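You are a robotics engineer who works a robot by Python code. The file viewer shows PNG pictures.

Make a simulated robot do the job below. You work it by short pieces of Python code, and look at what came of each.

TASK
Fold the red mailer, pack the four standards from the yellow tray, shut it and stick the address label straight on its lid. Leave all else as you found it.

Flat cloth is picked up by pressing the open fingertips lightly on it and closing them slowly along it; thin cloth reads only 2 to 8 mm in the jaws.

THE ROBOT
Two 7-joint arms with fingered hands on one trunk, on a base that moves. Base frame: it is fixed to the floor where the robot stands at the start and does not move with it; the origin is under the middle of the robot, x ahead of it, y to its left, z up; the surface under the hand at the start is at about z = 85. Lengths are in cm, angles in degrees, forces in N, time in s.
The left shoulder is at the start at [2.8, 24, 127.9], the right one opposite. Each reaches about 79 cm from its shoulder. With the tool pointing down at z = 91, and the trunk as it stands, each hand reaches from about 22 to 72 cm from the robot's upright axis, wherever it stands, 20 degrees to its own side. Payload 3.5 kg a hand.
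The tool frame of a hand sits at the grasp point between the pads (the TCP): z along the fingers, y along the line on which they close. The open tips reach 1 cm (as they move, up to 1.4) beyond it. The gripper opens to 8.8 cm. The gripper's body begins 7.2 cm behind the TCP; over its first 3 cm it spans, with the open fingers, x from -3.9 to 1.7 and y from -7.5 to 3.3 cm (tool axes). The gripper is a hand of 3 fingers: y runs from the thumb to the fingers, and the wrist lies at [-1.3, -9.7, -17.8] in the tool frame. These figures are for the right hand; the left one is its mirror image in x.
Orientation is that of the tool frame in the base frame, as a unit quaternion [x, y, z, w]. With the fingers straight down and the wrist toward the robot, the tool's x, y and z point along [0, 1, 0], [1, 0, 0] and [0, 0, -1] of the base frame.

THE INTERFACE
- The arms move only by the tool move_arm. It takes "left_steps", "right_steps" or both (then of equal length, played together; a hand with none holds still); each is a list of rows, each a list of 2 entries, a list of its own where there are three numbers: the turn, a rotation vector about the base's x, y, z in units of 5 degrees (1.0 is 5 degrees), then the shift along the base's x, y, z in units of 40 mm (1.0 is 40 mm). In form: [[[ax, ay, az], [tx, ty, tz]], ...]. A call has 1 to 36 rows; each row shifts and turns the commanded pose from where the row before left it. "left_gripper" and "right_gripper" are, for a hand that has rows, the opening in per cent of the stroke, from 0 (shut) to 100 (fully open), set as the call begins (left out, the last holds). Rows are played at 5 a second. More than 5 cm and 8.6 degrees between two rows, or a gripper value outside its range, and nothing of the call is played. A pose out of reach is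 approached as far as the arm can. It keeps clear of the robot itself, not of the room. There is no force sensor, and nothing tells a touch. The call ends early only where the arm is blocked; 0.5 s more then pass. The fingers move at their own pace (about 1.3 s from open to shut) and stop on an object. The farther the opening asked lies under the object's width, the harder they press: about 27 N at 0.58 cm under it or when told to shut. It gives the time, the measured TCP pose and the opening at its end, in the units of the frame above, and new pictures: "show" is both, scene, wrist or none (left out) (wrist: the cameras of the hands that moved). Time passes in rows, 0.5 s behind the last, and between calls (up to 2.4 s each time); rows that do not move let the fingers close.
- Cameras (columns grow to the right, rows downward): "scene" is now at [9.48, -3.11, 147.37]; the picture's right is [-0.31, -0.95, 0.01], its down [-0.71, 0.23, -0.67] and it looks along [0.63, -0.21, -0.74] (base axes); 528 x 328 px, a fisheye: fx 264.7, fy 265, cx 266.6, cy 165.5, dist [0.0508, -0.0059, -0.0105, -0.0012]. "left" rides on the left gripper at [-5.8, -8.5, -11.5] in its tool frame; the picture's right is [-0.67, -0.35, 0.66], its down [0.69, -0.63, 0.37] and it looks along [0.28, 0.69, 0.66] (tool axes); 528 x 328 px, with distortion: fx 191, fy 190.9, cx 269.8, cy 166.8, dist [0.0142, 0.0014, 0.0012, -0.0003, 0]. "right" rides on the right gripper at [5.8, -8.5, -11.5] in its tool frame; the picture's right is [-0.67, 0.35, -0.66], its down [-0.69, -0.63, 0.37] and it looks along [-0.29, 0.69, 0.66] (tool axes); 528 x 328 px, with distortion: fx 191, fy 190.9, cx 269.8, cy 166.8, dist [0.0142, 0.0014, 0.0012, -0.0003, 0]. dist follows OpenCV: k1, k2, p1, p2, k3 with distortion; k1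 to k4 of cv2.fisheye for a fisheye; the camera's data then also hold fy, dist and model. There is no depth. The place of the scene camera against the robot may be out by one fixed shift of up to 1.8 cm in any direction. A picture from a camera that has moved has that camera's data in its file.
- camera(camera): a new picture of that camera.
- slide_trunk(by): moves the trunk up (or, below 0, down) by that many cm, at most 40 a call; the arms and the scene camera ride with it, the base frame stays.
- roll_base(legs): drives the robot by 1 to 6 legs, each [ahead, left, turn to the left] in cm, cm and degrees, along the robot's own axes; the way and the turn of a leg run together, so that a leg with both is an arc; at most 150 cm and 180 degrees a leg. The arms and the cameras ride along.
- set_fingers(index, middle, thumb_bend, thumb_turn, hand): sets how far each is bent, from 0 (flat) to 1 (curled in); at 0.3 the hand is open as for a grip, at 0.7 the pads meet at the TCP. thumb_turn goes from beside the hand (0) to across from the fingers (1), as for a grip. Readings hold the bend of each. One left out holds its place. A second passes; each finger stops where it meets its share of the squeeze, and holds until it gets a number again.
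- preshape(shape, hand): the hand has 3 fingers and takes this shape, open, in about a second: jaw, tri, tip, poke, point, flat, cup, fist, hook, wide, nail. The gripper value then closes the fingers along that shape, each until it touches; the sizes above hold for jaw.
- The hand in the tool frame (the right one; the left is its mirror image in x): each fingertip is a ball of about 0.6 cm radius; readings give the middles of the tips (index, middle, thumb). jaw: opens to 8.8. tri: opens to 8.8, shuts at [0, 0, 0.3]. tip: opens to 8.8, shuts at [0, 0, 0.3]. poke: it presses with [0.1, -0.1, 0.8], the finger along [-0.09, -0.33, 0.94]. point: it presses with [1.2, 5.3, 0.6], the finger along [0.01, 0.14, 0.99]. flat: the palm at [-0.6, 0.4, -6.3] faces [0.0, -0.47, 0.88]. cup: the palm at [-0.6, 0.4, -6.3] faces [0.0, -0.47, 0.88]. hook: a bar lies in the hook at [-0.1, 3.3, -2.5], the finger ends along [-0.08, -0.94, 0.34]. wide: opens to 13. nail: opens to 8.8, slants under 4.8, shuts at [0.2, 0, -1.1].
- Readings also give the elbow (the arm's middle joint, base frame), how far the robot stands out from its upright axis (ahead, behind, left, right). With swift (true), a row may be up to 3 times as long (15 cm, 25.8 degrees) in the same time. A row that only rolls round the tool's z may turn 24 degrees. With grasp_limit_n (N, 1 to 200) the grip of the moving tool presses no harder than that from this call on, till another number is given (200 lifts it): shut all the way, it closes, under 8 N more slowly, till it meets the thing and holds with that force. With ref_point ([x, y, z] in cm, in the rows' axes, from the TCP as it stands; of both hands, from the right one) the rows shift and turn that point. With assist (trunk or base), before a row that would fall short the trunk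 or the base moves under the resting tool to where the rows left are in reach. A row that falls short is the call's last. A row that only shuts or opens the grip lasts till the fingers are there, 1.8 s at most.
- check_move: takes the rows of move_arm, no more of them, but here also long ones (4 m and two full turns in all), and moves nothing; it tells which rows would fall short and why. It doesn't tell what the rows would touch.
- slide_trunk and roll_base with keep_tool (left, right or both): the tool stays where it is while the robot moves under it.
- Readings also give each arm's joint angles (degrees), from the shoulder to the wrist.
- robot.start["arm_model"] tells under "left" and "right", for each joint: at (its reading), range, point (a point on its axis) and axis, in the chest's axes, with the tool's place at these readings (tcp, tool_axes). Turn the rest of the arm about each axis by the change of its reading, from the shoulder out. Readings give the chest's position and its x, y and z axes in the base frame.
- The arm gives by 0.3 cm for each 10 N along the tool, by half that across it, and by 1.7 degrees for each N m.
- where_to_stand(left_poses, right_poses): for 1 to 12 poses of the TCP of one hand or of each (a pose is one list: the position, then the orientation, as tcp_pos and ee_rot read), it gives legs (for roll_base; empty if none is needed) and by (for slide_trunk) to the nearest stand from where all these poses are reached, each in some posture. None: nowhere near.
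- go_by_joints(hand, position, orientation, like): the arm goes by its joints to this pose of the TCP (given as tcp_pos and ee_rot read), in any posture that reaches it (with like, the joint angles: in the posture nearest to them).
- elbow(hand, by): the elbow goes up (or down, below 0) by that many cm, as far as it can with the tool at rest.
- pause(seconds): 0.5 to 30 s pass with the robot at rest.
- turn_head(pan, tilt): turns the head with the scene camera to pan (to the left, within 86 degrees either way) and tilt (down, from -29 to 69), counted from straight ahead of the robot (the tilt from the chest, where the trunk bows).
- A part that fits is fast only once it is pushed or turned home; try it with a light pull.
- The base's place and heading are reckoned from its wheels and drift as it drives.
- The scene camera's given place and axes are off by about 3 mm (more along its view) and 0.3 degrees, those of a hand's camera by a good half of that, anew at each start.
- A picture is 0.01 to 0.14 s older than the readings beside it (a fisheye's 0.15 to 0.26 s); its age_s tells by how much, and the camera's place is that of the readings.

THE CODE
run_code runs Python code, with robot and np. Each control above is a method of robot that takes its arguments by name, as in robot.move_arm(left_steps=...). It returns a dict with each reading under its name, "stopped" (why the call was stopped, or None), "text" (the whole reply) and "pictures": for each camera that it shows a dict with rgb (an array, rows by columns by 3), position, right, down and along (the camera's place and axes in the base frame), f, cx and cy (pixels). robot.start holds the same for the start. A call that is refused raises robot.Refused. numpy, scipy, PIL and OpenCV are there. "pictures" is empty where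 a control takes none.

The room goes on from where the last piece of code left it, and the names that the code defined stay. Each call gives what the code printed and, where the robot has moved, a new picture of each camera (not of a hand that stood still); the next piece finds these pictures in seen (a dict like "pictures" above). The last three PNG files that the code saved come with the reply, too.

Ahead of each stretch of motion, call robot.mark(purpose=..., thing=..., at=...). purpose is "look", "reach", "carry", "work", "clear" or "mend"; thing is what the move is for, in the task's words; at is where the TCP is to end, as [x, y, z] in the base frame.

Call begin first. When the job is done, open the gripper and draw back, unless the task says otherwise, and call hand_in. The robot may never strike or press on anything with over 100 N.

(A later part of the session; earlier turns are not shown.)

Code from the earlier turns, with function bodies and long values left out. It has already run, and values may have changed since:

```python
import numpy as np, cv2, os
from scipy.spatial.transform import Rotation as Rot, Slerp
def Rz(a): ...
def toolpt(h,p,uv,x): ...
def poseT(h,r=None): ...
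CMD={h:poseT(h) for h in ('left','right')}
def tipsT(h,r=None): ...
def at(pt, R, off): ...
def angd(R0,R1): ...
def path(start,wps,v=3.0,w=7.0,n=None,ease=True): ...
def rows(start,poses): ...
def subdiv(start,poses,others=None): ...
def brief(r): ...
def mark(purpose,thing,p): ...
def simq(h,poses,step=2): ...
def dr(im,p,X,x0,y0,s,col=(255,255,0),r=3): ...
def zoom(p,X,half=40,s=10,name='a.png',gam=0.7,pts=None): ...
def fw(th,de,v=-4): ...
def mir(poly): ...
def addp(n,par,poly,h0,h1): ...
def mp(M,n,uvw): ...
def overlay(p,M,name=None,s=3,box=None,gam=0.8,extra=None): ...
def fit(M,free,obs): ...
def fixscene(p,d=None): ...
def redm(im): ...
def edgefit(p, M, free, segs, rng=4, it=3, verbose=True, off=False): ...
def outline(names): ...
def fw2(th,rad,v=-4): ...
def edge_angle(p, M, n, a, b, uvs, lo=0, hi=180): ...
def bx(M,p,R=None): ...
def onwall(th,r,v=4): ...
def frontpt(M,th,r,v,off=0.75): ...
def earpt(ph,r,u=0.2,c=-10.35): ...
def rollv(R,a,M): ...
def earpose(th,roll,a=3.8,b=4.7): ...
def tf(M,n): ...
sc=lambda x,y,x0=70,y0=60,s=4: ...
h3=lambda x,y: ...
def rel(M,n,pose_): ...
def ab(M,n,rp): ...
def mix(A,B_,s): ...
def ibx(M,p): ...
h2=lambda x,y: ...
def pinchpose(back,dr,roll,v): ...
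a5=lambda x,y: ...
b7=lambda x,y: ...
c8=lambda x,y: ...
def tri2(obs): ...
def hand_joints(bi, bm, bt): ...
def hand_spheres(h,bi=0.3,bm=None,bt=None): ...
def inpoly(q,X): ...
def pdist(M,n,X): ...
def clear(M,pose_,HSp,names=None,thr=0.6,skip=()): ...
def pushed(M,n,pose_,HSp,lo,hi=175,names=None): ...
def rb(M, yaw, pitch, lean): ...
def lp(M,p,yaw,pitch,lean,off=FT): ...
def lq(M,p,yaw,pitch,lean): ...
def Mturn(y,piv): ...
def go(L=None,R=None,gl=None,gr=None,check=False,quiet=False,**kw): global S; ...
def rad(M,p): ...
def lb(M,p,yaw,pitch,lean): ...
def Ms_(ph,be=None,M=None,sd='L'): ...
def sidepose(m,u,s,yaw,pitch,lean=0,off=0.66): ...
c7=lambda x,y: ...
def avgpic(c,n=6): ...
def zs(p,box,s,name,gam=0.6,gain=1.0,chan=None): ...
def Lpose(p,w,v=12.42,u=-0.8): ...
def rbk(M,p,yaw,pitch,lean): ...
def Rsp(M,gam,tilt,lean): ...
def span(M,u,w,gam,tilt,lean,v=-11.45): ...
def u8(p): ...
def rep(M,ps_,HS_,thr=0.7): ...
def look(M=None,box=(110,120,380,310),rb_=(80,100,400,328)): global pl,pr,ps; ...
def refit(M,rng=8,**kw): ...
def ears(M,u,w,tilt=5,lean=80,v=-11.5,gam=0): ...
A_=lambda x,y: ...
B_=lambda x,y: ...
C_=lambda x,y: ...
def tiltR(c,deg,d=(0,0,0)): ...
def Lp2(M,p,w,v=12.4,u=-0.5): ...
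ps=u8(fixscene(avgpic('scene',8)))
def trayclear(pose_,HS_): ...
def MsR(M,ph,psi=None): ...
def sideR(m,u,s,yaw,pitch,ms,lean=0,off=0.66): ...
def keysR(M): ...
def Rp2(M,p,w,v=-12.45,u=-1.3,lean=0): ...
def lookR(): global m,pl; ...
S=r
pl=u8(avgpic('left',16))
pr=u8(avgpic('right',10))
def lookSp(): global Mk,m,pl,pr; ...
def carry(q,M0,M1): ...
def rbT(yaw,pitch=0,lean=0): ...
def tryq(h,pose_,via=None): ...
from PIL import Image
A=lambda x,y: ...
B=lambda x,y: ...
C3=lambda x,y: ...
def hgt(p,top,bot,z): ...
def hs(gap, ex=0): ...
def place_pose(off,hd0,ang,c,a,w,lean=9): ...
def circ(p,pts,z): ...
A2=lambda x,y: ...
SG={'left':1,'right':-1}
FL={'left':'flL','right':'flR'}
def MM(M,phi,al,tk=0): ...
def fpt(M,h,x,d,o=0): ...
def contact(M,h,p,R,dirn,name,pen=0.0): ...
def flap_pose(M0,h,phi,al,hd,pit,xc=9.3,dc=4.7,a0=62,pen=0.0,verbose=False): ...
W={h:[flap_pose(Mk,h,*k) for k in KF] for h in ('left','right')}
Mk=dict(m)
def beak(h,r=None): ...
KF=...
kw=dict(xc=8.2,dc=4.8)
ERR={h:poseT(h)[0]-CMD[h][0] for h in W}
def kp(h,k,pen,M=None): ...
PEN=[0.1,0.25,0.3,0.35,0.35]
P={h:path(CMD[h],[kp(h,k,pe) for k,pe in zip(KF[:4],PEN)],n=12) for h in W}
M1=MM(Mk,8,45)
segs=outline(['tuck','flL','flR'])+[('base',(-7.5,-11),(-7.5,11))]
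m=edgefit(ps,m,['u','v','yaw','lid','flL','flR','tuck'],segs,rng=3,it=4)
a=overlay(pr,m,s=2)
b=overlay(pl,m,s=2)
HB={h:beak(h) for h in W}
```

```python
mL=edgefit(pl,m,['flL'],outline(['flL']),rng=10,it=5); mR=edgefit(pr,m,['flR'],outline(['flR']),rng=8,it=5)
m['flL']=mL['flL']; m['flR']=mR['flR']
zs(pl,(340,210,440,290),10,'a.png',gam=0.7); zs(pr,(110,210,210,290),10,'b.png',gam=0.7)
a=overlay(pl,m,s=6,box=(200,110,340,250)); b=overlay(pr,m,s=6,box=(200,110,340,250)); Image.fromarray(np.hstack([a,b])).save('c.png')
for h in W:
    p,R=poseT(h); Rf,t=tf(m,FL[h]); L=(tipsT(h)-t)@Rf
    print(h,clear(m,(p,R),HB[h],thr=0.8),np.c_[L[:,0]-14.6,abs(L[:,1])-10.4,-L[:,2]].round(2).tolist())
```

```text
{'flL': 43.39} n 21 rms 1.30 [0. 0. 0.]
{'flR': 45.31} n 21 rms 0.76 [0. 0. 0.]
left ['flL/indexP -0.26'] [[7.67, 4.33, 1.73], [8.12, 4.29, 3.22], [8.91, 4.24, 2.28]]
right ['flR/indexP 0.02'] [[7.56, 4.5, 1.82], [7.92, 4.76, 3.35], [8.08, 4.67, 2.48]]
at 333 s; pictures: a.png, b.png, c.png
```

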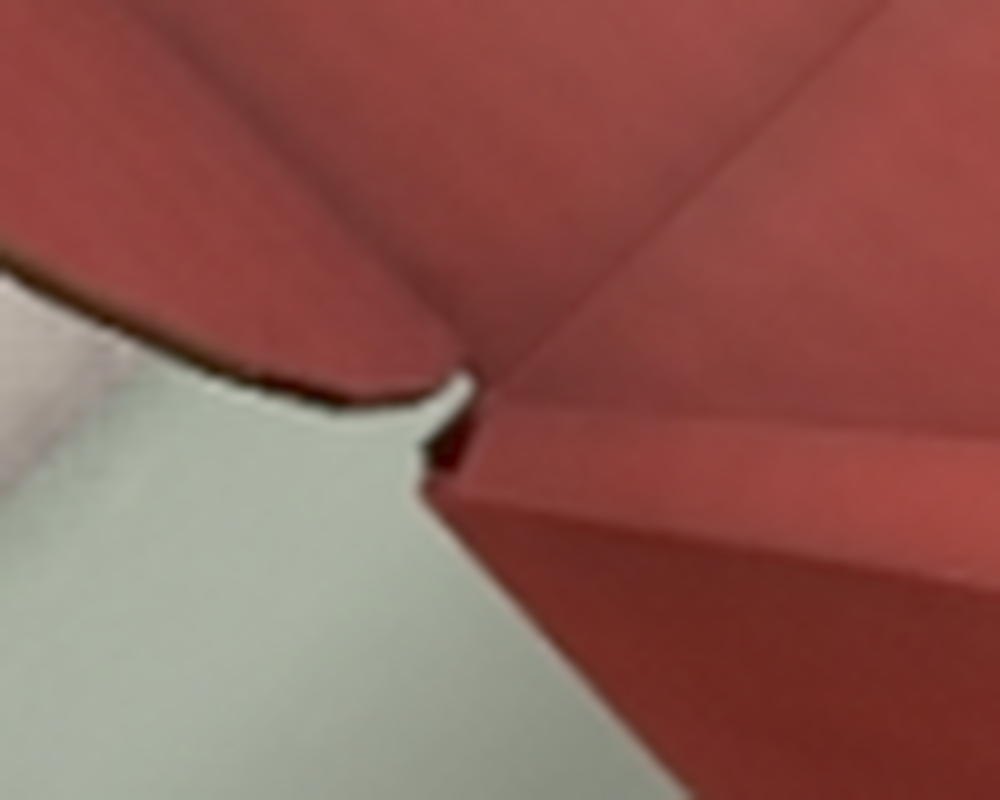

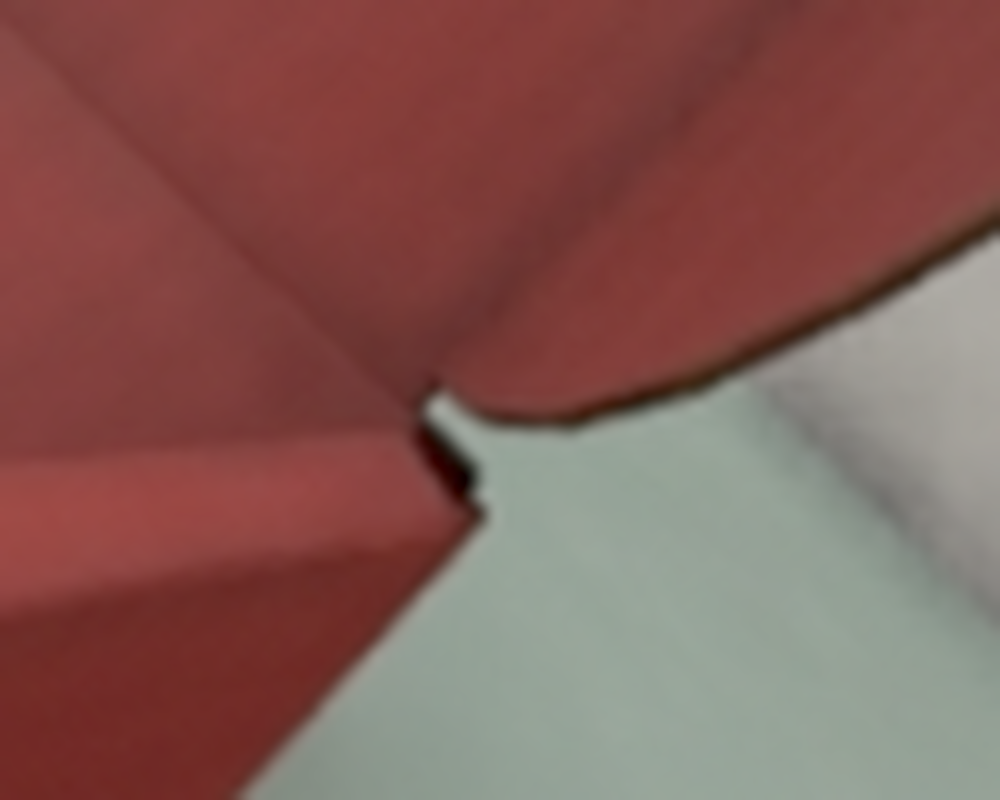

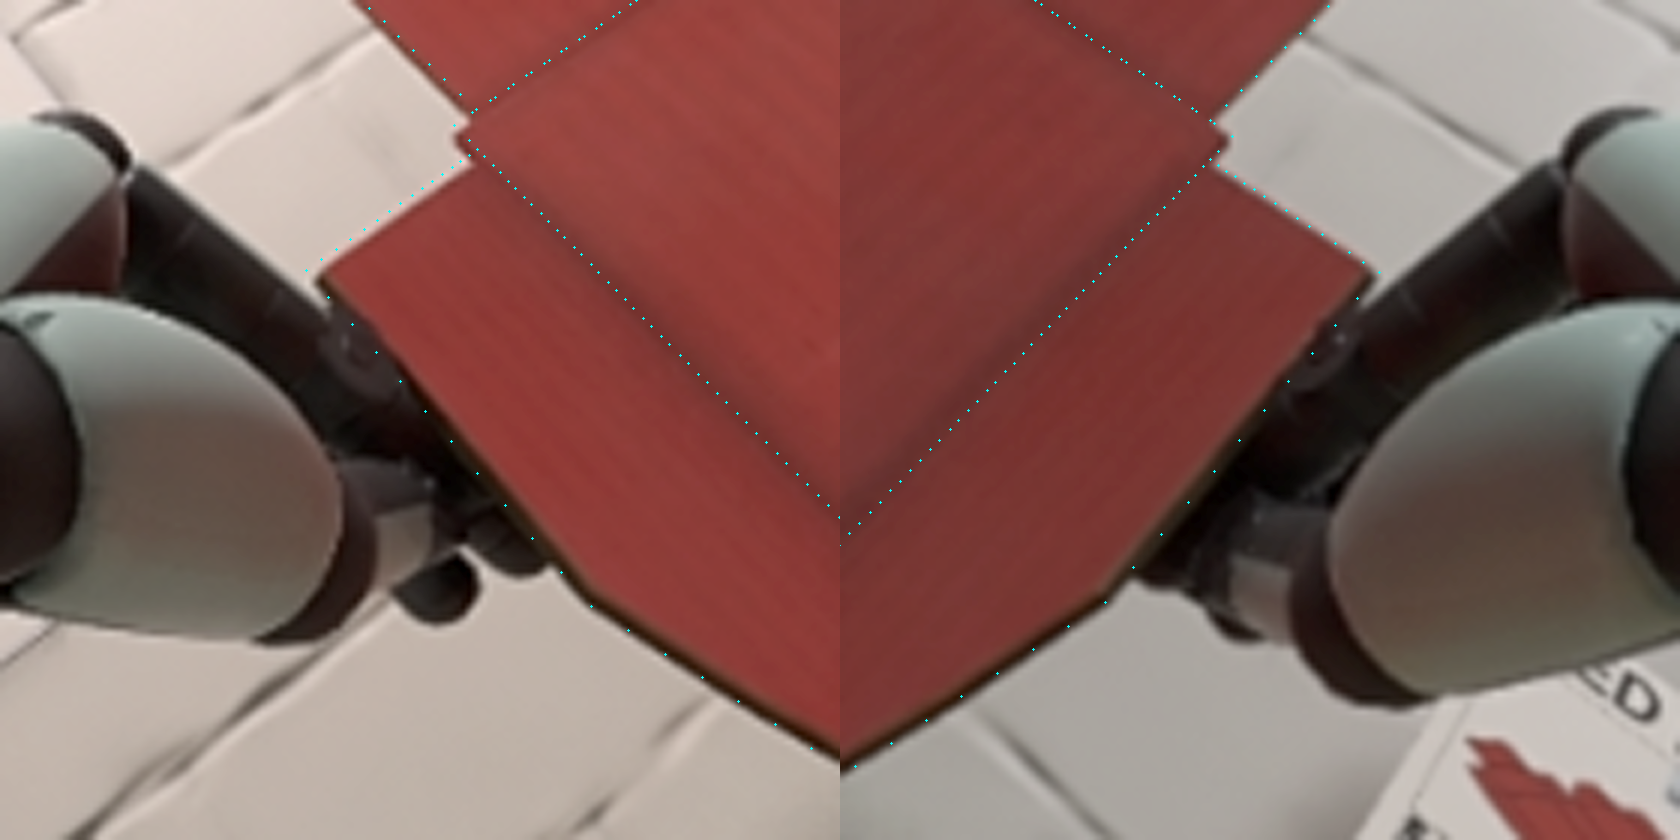

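```python
Mk=dict(m); IDX={h:np.array(S[h+'_fingertips'][0]) for h in W}
ERR={h:poseT(h)[0]-CMD[h][0] for h in W}
ph0=Mk['lid']+Mk['back']-90; print(ph0)
KW={'left':dict(xc=7.65,dc=4.0),'right':dict(xc=7.6,dc=4.15)}
def kp(h,k,pen,M=None,verbose=False): 
    p,R=flap_pose(M or Mk,h,*k,**KW[h],pen=pen,verbose=verbose); return p-ERR[h],R
for h in W: print(h,(kp(h,(ph0,45,30,62),0.1)[0]-CMD[h][0]).round(2))
KF2=[(ph0,55,30,62),(ph0,66,31,61),(ph0+1,80,40,58),(ph0+4,93,48,55)]
P={h:path(CMD[h],[kp(h,k,0.2,verbose=True) for k in KF2],n=9) for h in W}
mark('work','fold the side flaps of the mailer lid in',P['right'][-1][0])
r=go(L=P['left'],R=P['right'])
look(); M1=MM(Mk,ph0+4,93)
overlay(ps,M1,'b.png',s=5,box=(60,40,330,270))
a=overlay(pr,M1,s=2); b=overlay(pl,M1,s=2); Image.fromarray(np.vstack([b,a])).save('a.png')
```

```text
-3.855644181436432
left [-0.15  0.08  0.01]
right [-0.12  0.07  0.06]
-3.855644181436432 55 tcp [ 5.83 14.16 15.49] s 0.62 indexP tip x,d,o [7.66 4.14 1.39] []
-3.855644181436432 66 tcp [ 5.16 13.13 15.51] s 0.44 indexP tip x,d,o [7.65 4.   0.95] []
-2.855644181436432 80 tcp [ 4.49 11.77 15.49] s -0.00 indexD tip x,d,o [7.65 4.   0.51] []
0.14435581856356805 93 tcp [ 3.95 10.83 15.29] s 0.02 thumbD tip x,d,o [7.65 4.   0.53] []
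-3.855644181436432 55 tcp [  5.57 -14.35  15.44] s 0.52 indexP tip x,d,o [7.61 4.28 1.27] []
-3.855644181436432 66 tcp [  4.93 -13.32  15.47] s 0.36 indexM tip x,d,o [7.6  4.15 0.87] []
-2.855644181436432 80 tcp [  4.31 -12.01  15.45] s -0.00 indexD tip x,d,o [7.6  4.15 0.51] []
0.14435581856356805 93 tcp [  3.8  -11.01  15.25] s -0.00 indexD tip x,d,o [7.6  4.15 0.51] []
t 335.0 stopped: None
left tcp [ 4.22 11.88 15.27] err [-0.01 -0.08  0.21] ang 0.5 gap 0.0 q [ 16.  26.  -6. 117.  84. -41. -25.]
    tips [[3.82, 11.55, 15.02], [4.59, 12.71, 14.92], [4.61, 11.62, 16.34]] bend [0.72, 0.74, 0.72, 1.0]
right tcp [  4.37 -10.06  15.28] err [-0.14 -0.16  0.35] ang 0.3 gap 0.0 q [ 17.  29. -10. 116.  87. -37. -28.]
    tips [[3.98, -9.75, 14.89], [5.29, -10.6, 15.17], [4.58, -10.12, 15.38]] bend [0.72, 0.72, 0.76, 1.0]
at 335 s; pictures: scene, right, left, b.png, a.png
```

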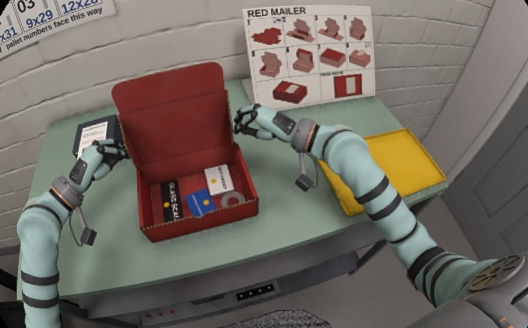

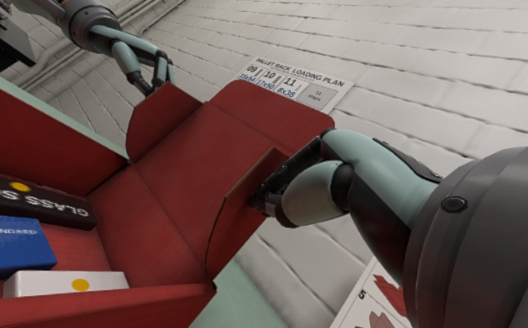

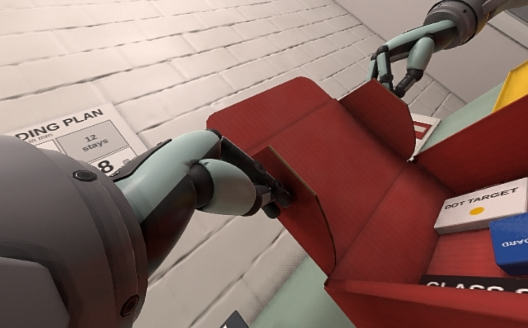

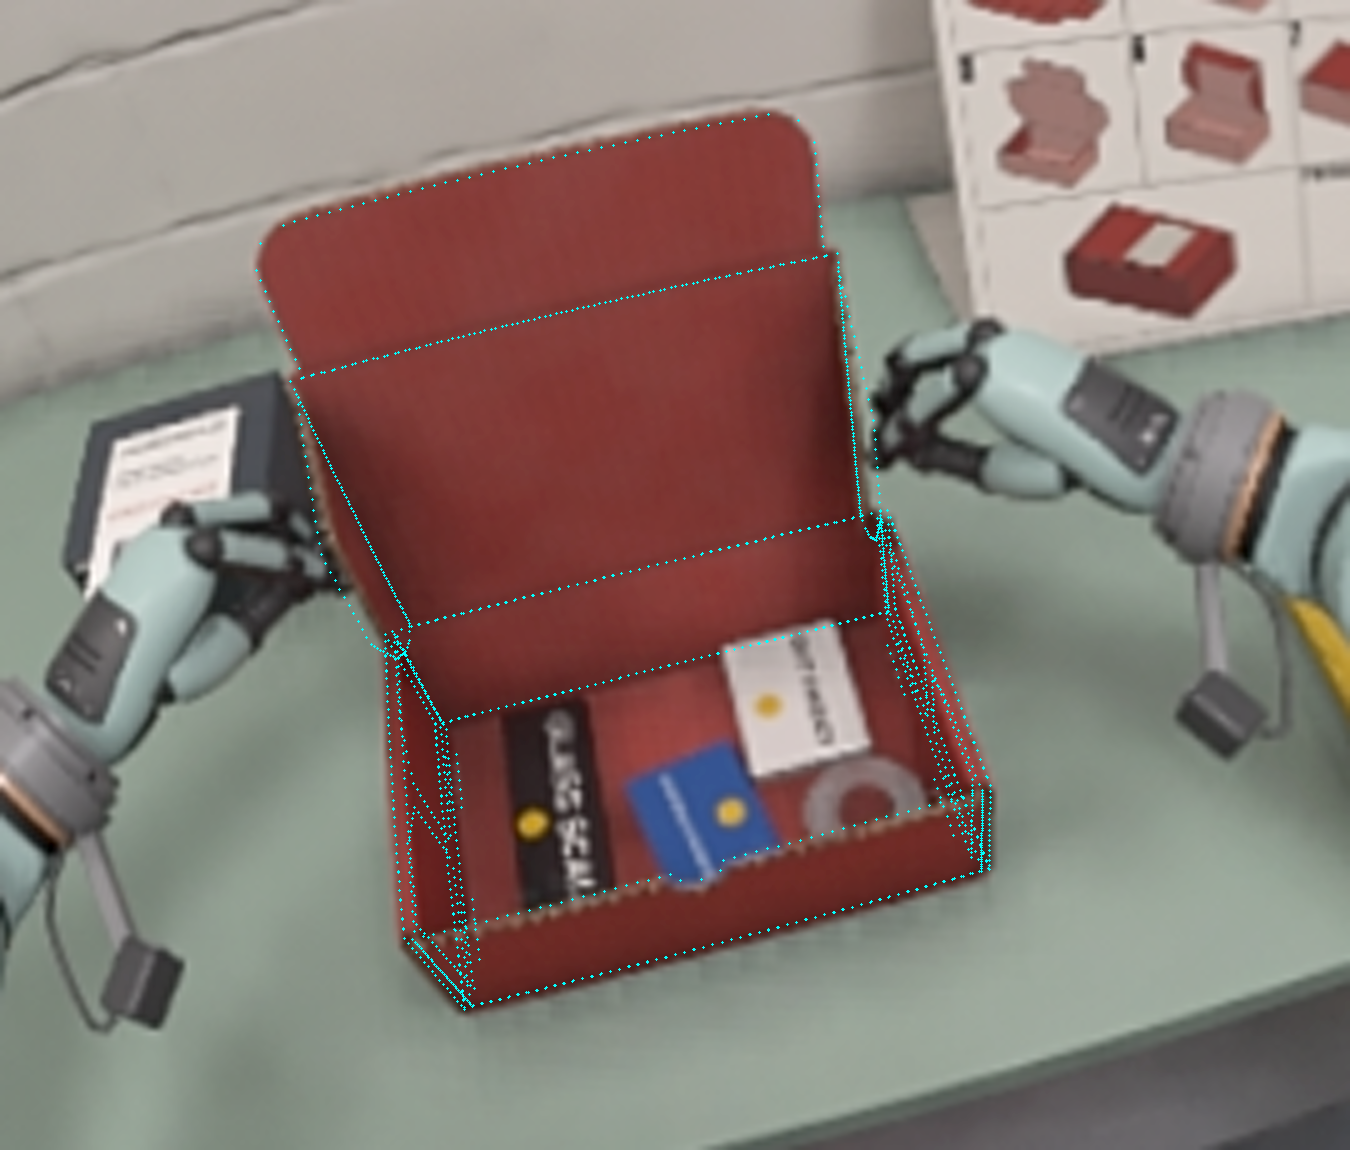

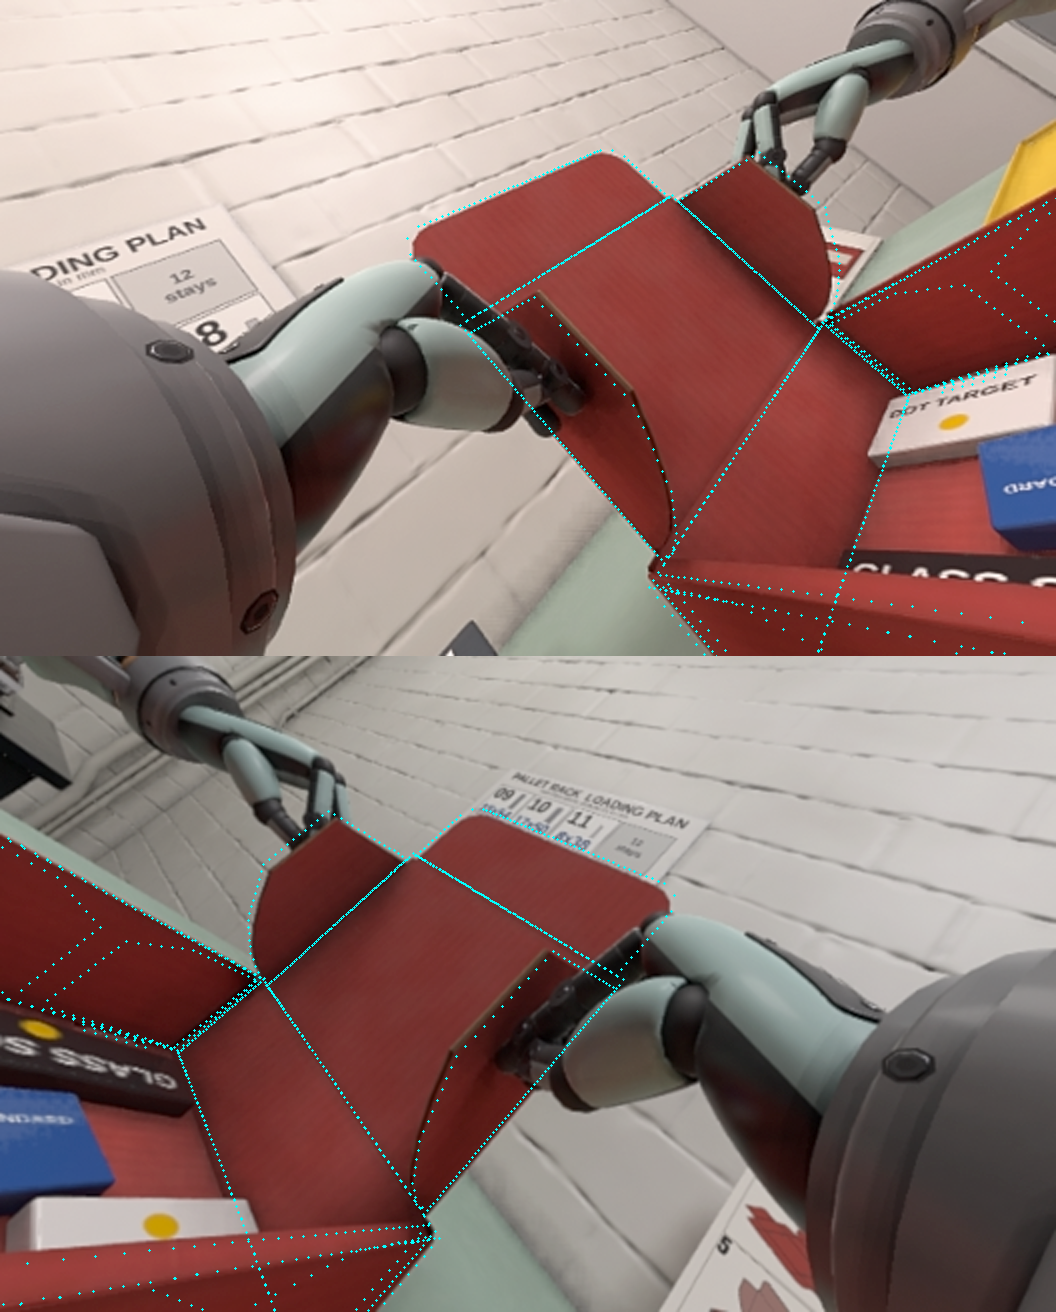

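```python
m=edgefit(ps,M1,['u','v','yaw','lid'],outline(['tuck'])+[('base',(-7.5,-11),(-7.5,11))],rng=4,it=4)
m['flL']=m['flR']=96; Mk=dict(m); ph0=Mk['lid']+Mk['back']-90
HB={h:beak(h) for h in W}; IDX={h:np.array(S[h+'_fingertips'][0]) for h in W}
def tipflap(M,h):
    Rf,t=tf(M,FL[h]); L=(tipsT(h)-t)@Rf; return np.c_[L[:,0]-14.6,abs(L[:,1])-10.4,-L[:,2]].round(2)
for h in W: print(h,tipflap(Mk,h).tolist())
def swing(M,h,dphi,R,out=0,dn=0):
    # index tip turned about the lid hinge by dphi
    hp=mp(M,'lid',(14.6,0)); ax=Rz(M['yaw'])@np.array([0,-1.,0]); Q=Rot.from_rotvec(ax*np.radians(dphi)).as_matrix()
    t0=CMD0[h][0]+CMD0[h][1]@IDX[h]+ERR[h]
    t=hp+Q@(t0-hp)-ax*SG[h]*out-[0,0,dn]
    return t-R@IDX[h]-ERR[h],R
CMD0=dict(CMD); ERR={h:poseT(h)[0]-CMD[h][0] for h in W}
P={h:path(CMD[h],[swing(Mk,h,d,rb(Mk,-SG[h]*hd,pt,0),out,dn) for d,hd,pt,out,dn in [(8,48,54,0.03,0.2),(17,49,53,0.07,0.3),(27,50,52,0.1,0.3)]],n=7) for h in W}
for h in W: print(h,[ibx(Mk,q[0]).round(1).tolist() for q in P[h]])
mark('work','swing the mailer lid down',P['right'][-1][0])
r=go(L=P['left'],R=P['right'])
look(); M1=MM(Mk,ph0+27,95)
overlay(ps,M1,'b.png',s=5,box=(60,60,330,290))
a=overlay(pr,M1,s=2); b=overlay(pl,M1,s=2); Image.fromarray(np.vstack([b,a])).save('a.png')
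```

```text
{'u': 0.09, 'v': 1.01, 'yaw': 1.35, 'lid': -1.01} n 80 rms 0.31 [0. 0. 0.]
left [[7.62, 3.86, 0.46], [7.55, 2.94, 1.51], [8.98, 3.11, 0.43]]
right [[7.49, 4.15, 0.88], [7.81, 2.78, 1.63], [8.0, 3.54, 1.21]]
left [[4.1, 10.9, 14.8], [3.6, 10.9, 14.5], [3.0, 10.9, 14.0], [2.4, 10.9, 13.5], [1.9, 10.9, 13.0], [1.6, 10.9, 12.6], [1.3, 10.9, 12.3]]
right [[3.8, -11.0, 14.7], [3.4, -11.0, 14.3], [2.9, -11.0, 13.8], [2.3, -11.1, 13.3], [1.8, -11.1, 12.8], [1.4, -11.1, 12.3], [1.2, -11.1, 12.0]]
t 337.7 stopped: None
left tcp [ 1.22 11.91 12.47] err [ 0.1  -0.05  0.21] ang 0.2 gap 0.0 q [ 10.  28.  -8. 120.  86. -41. -28.]
    tips [[0.96, 11.31, 12.36], [1.84, 12.63, 12.17], [1.63, 11.6, 13.52]] bend [0.71, 0.74, 0.71, 1.0]
right tcp [  1.37 -10.07  12.22] err [-0.15 -0.04  0.22] ang 0.5 gap 0.0 q [ 12.  31. -12. 118.  90. -37. -32.]
    tips [[0.98, -9.74, 11.94], [2.28, -10.32, 12.11], [1.5, -10.04, 12.39]] bend [0.72, 0.72, 0.75, 1.0]
at 338 s; pictures: scene, right, left, b.png, a.png
```

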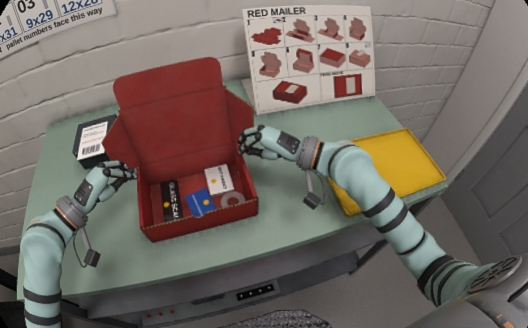

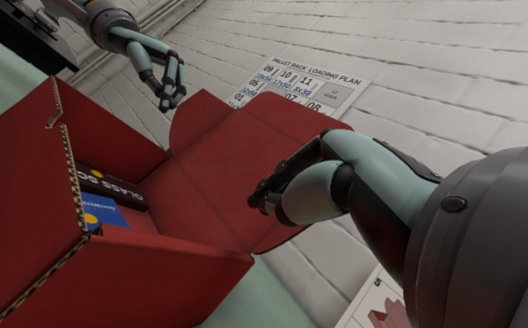

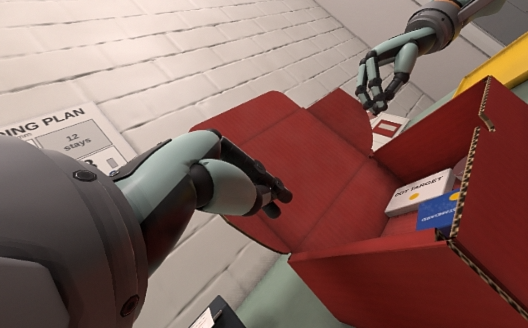

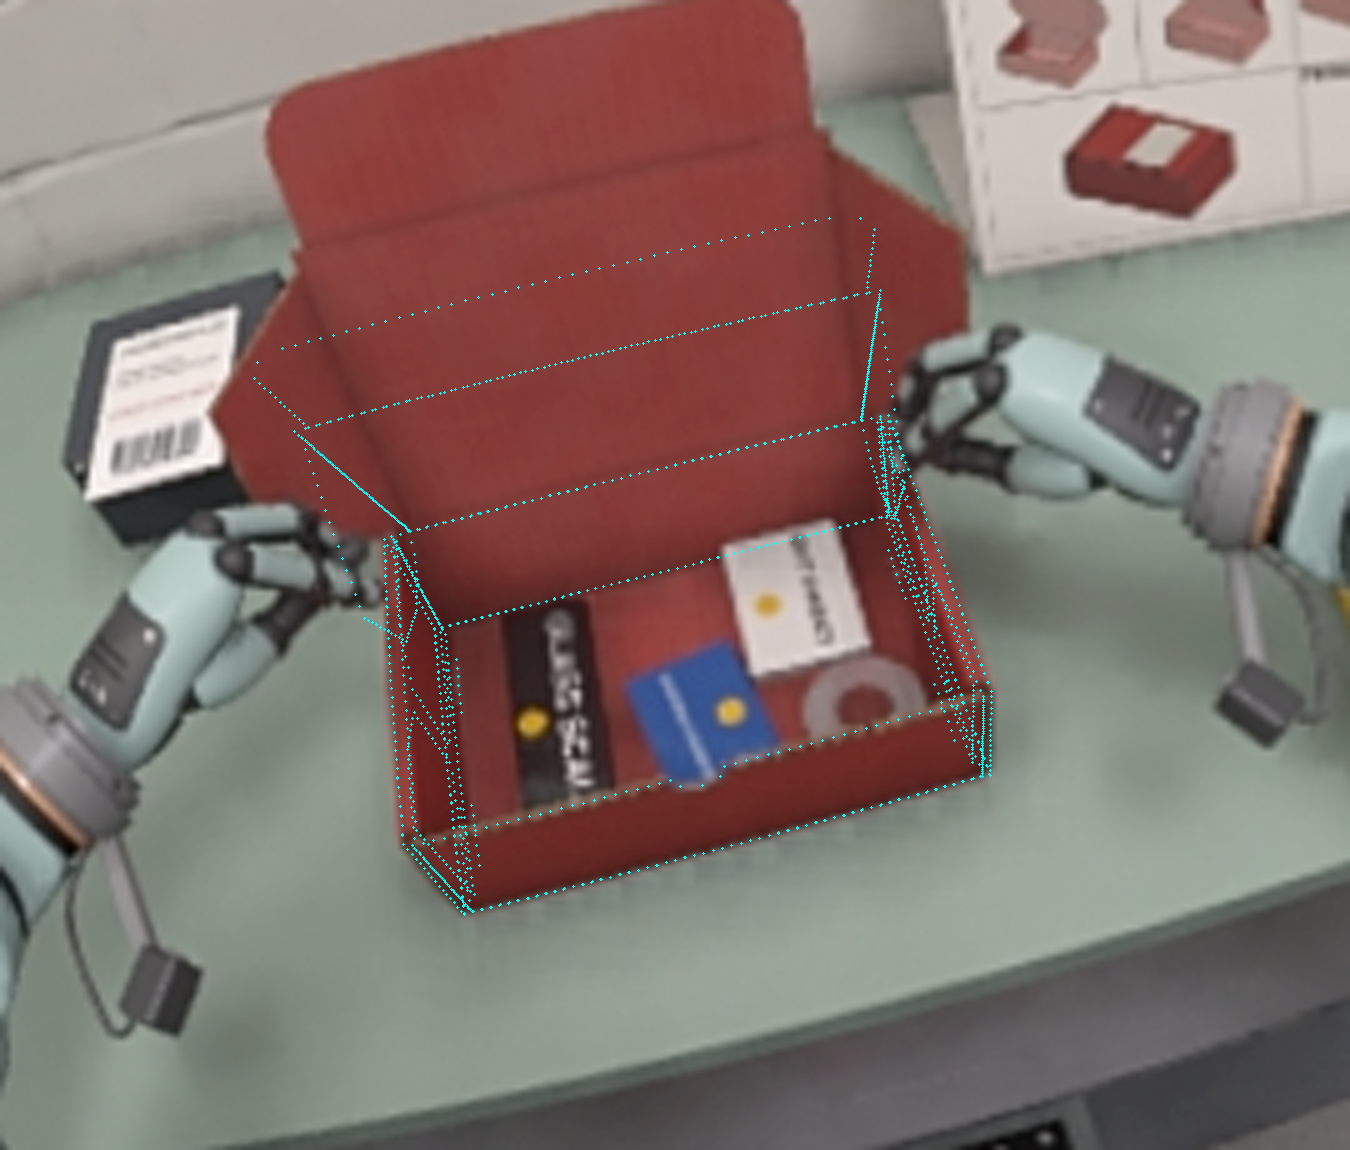

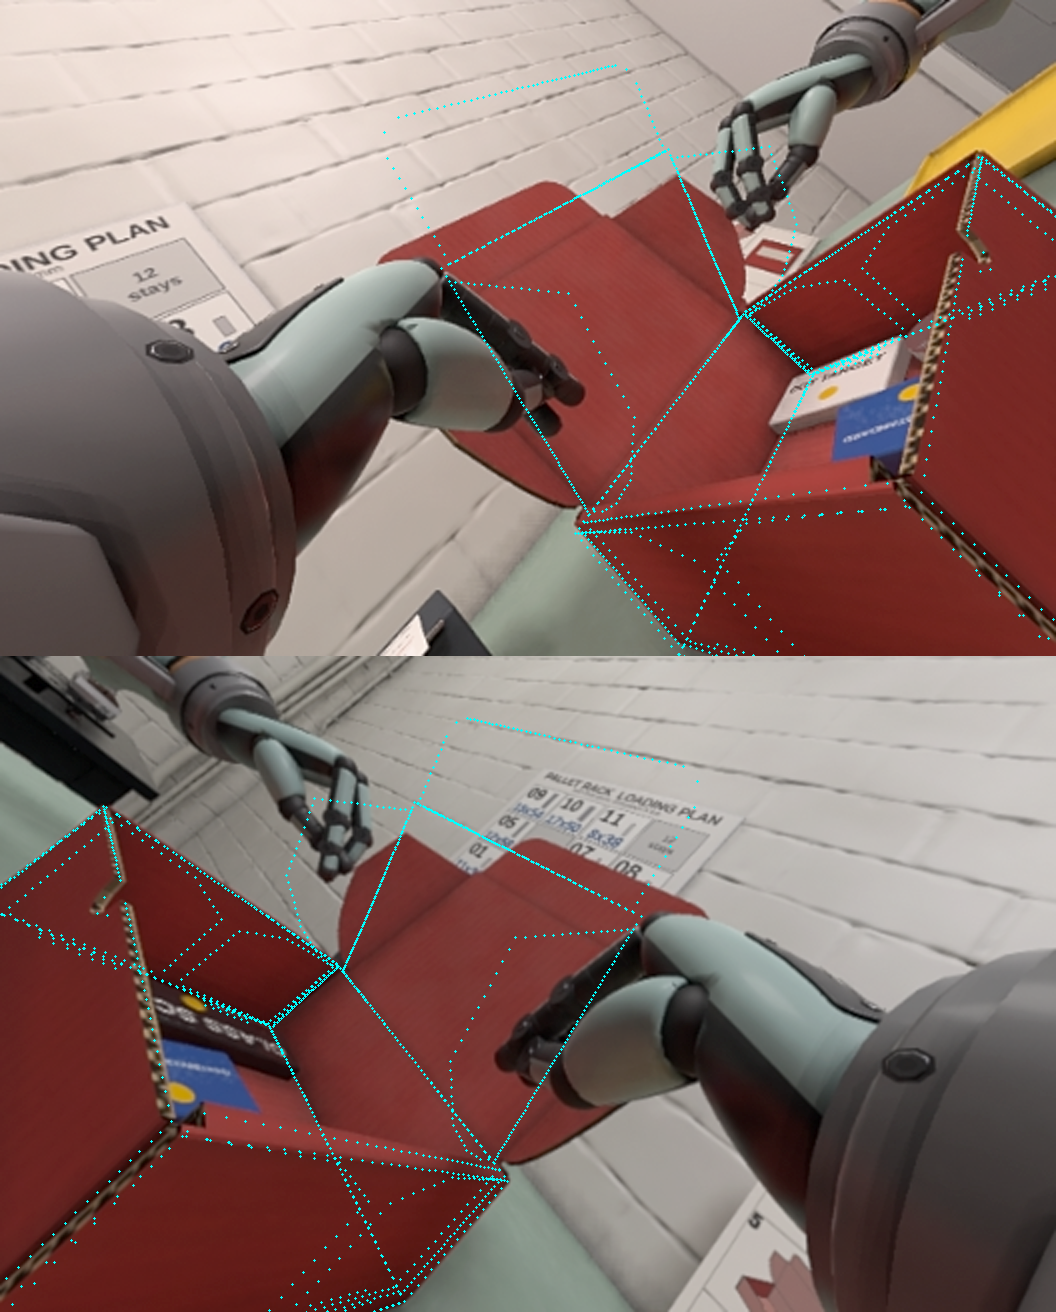

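```python
m=dict(MM(Mk,-5,40))
m=edgefit(ps,m,['u','v','yaw','lid','tuck'],outline(['tuck'])+[('base',(-7.5,-11),(-7.5,11))],rng=5,it=5)
m=edgefit(ps,m,['u','v','yaw','lid','flL','flR'],segs,rng=4,it=5)
mL=edgefit(pl,m,['flL','flR'],outline(['flL','flR']),rng=6,it=5); mR=edgefit(pr,m,['flL','flR'],outline(['flL','flR']),rng=6,it=5)
overlay(ps,m,'b.png',s=5,box=(60,40,330,270))
a=overlay(pr,mR,s=2); b=overlay(pl,mL,s=2); Image.fromarray(np.vstack([b,a])).save('a.png')
zs(ps,(240,0,390,120),10,'c.png',gam=0.9)
```

```text
{'u': 0.11, 'v': 1.01, 'yaw': 1.32, 'lid': -3.91, 'tuck': -15.42} n 80 rms 0.27 [0. 0. 0.]
{'u': 0.13, 'v': 1.01, 'yaw': 1.21, 'lid': -4.35, 'flL': 45.72, 'flR': 48.92} n 113 rms 0.80 [0. 0. 0.]
{'flL': 51.74, 'flR': 41.99} n 29 rms 1.12 [0. 0. 0.]
{'flL': 34.99, 'flR': 46.85} n 33 rms 0.82 [0. 0. 0.]
at 338 s; pictures: b.png, a.png, c.png
```

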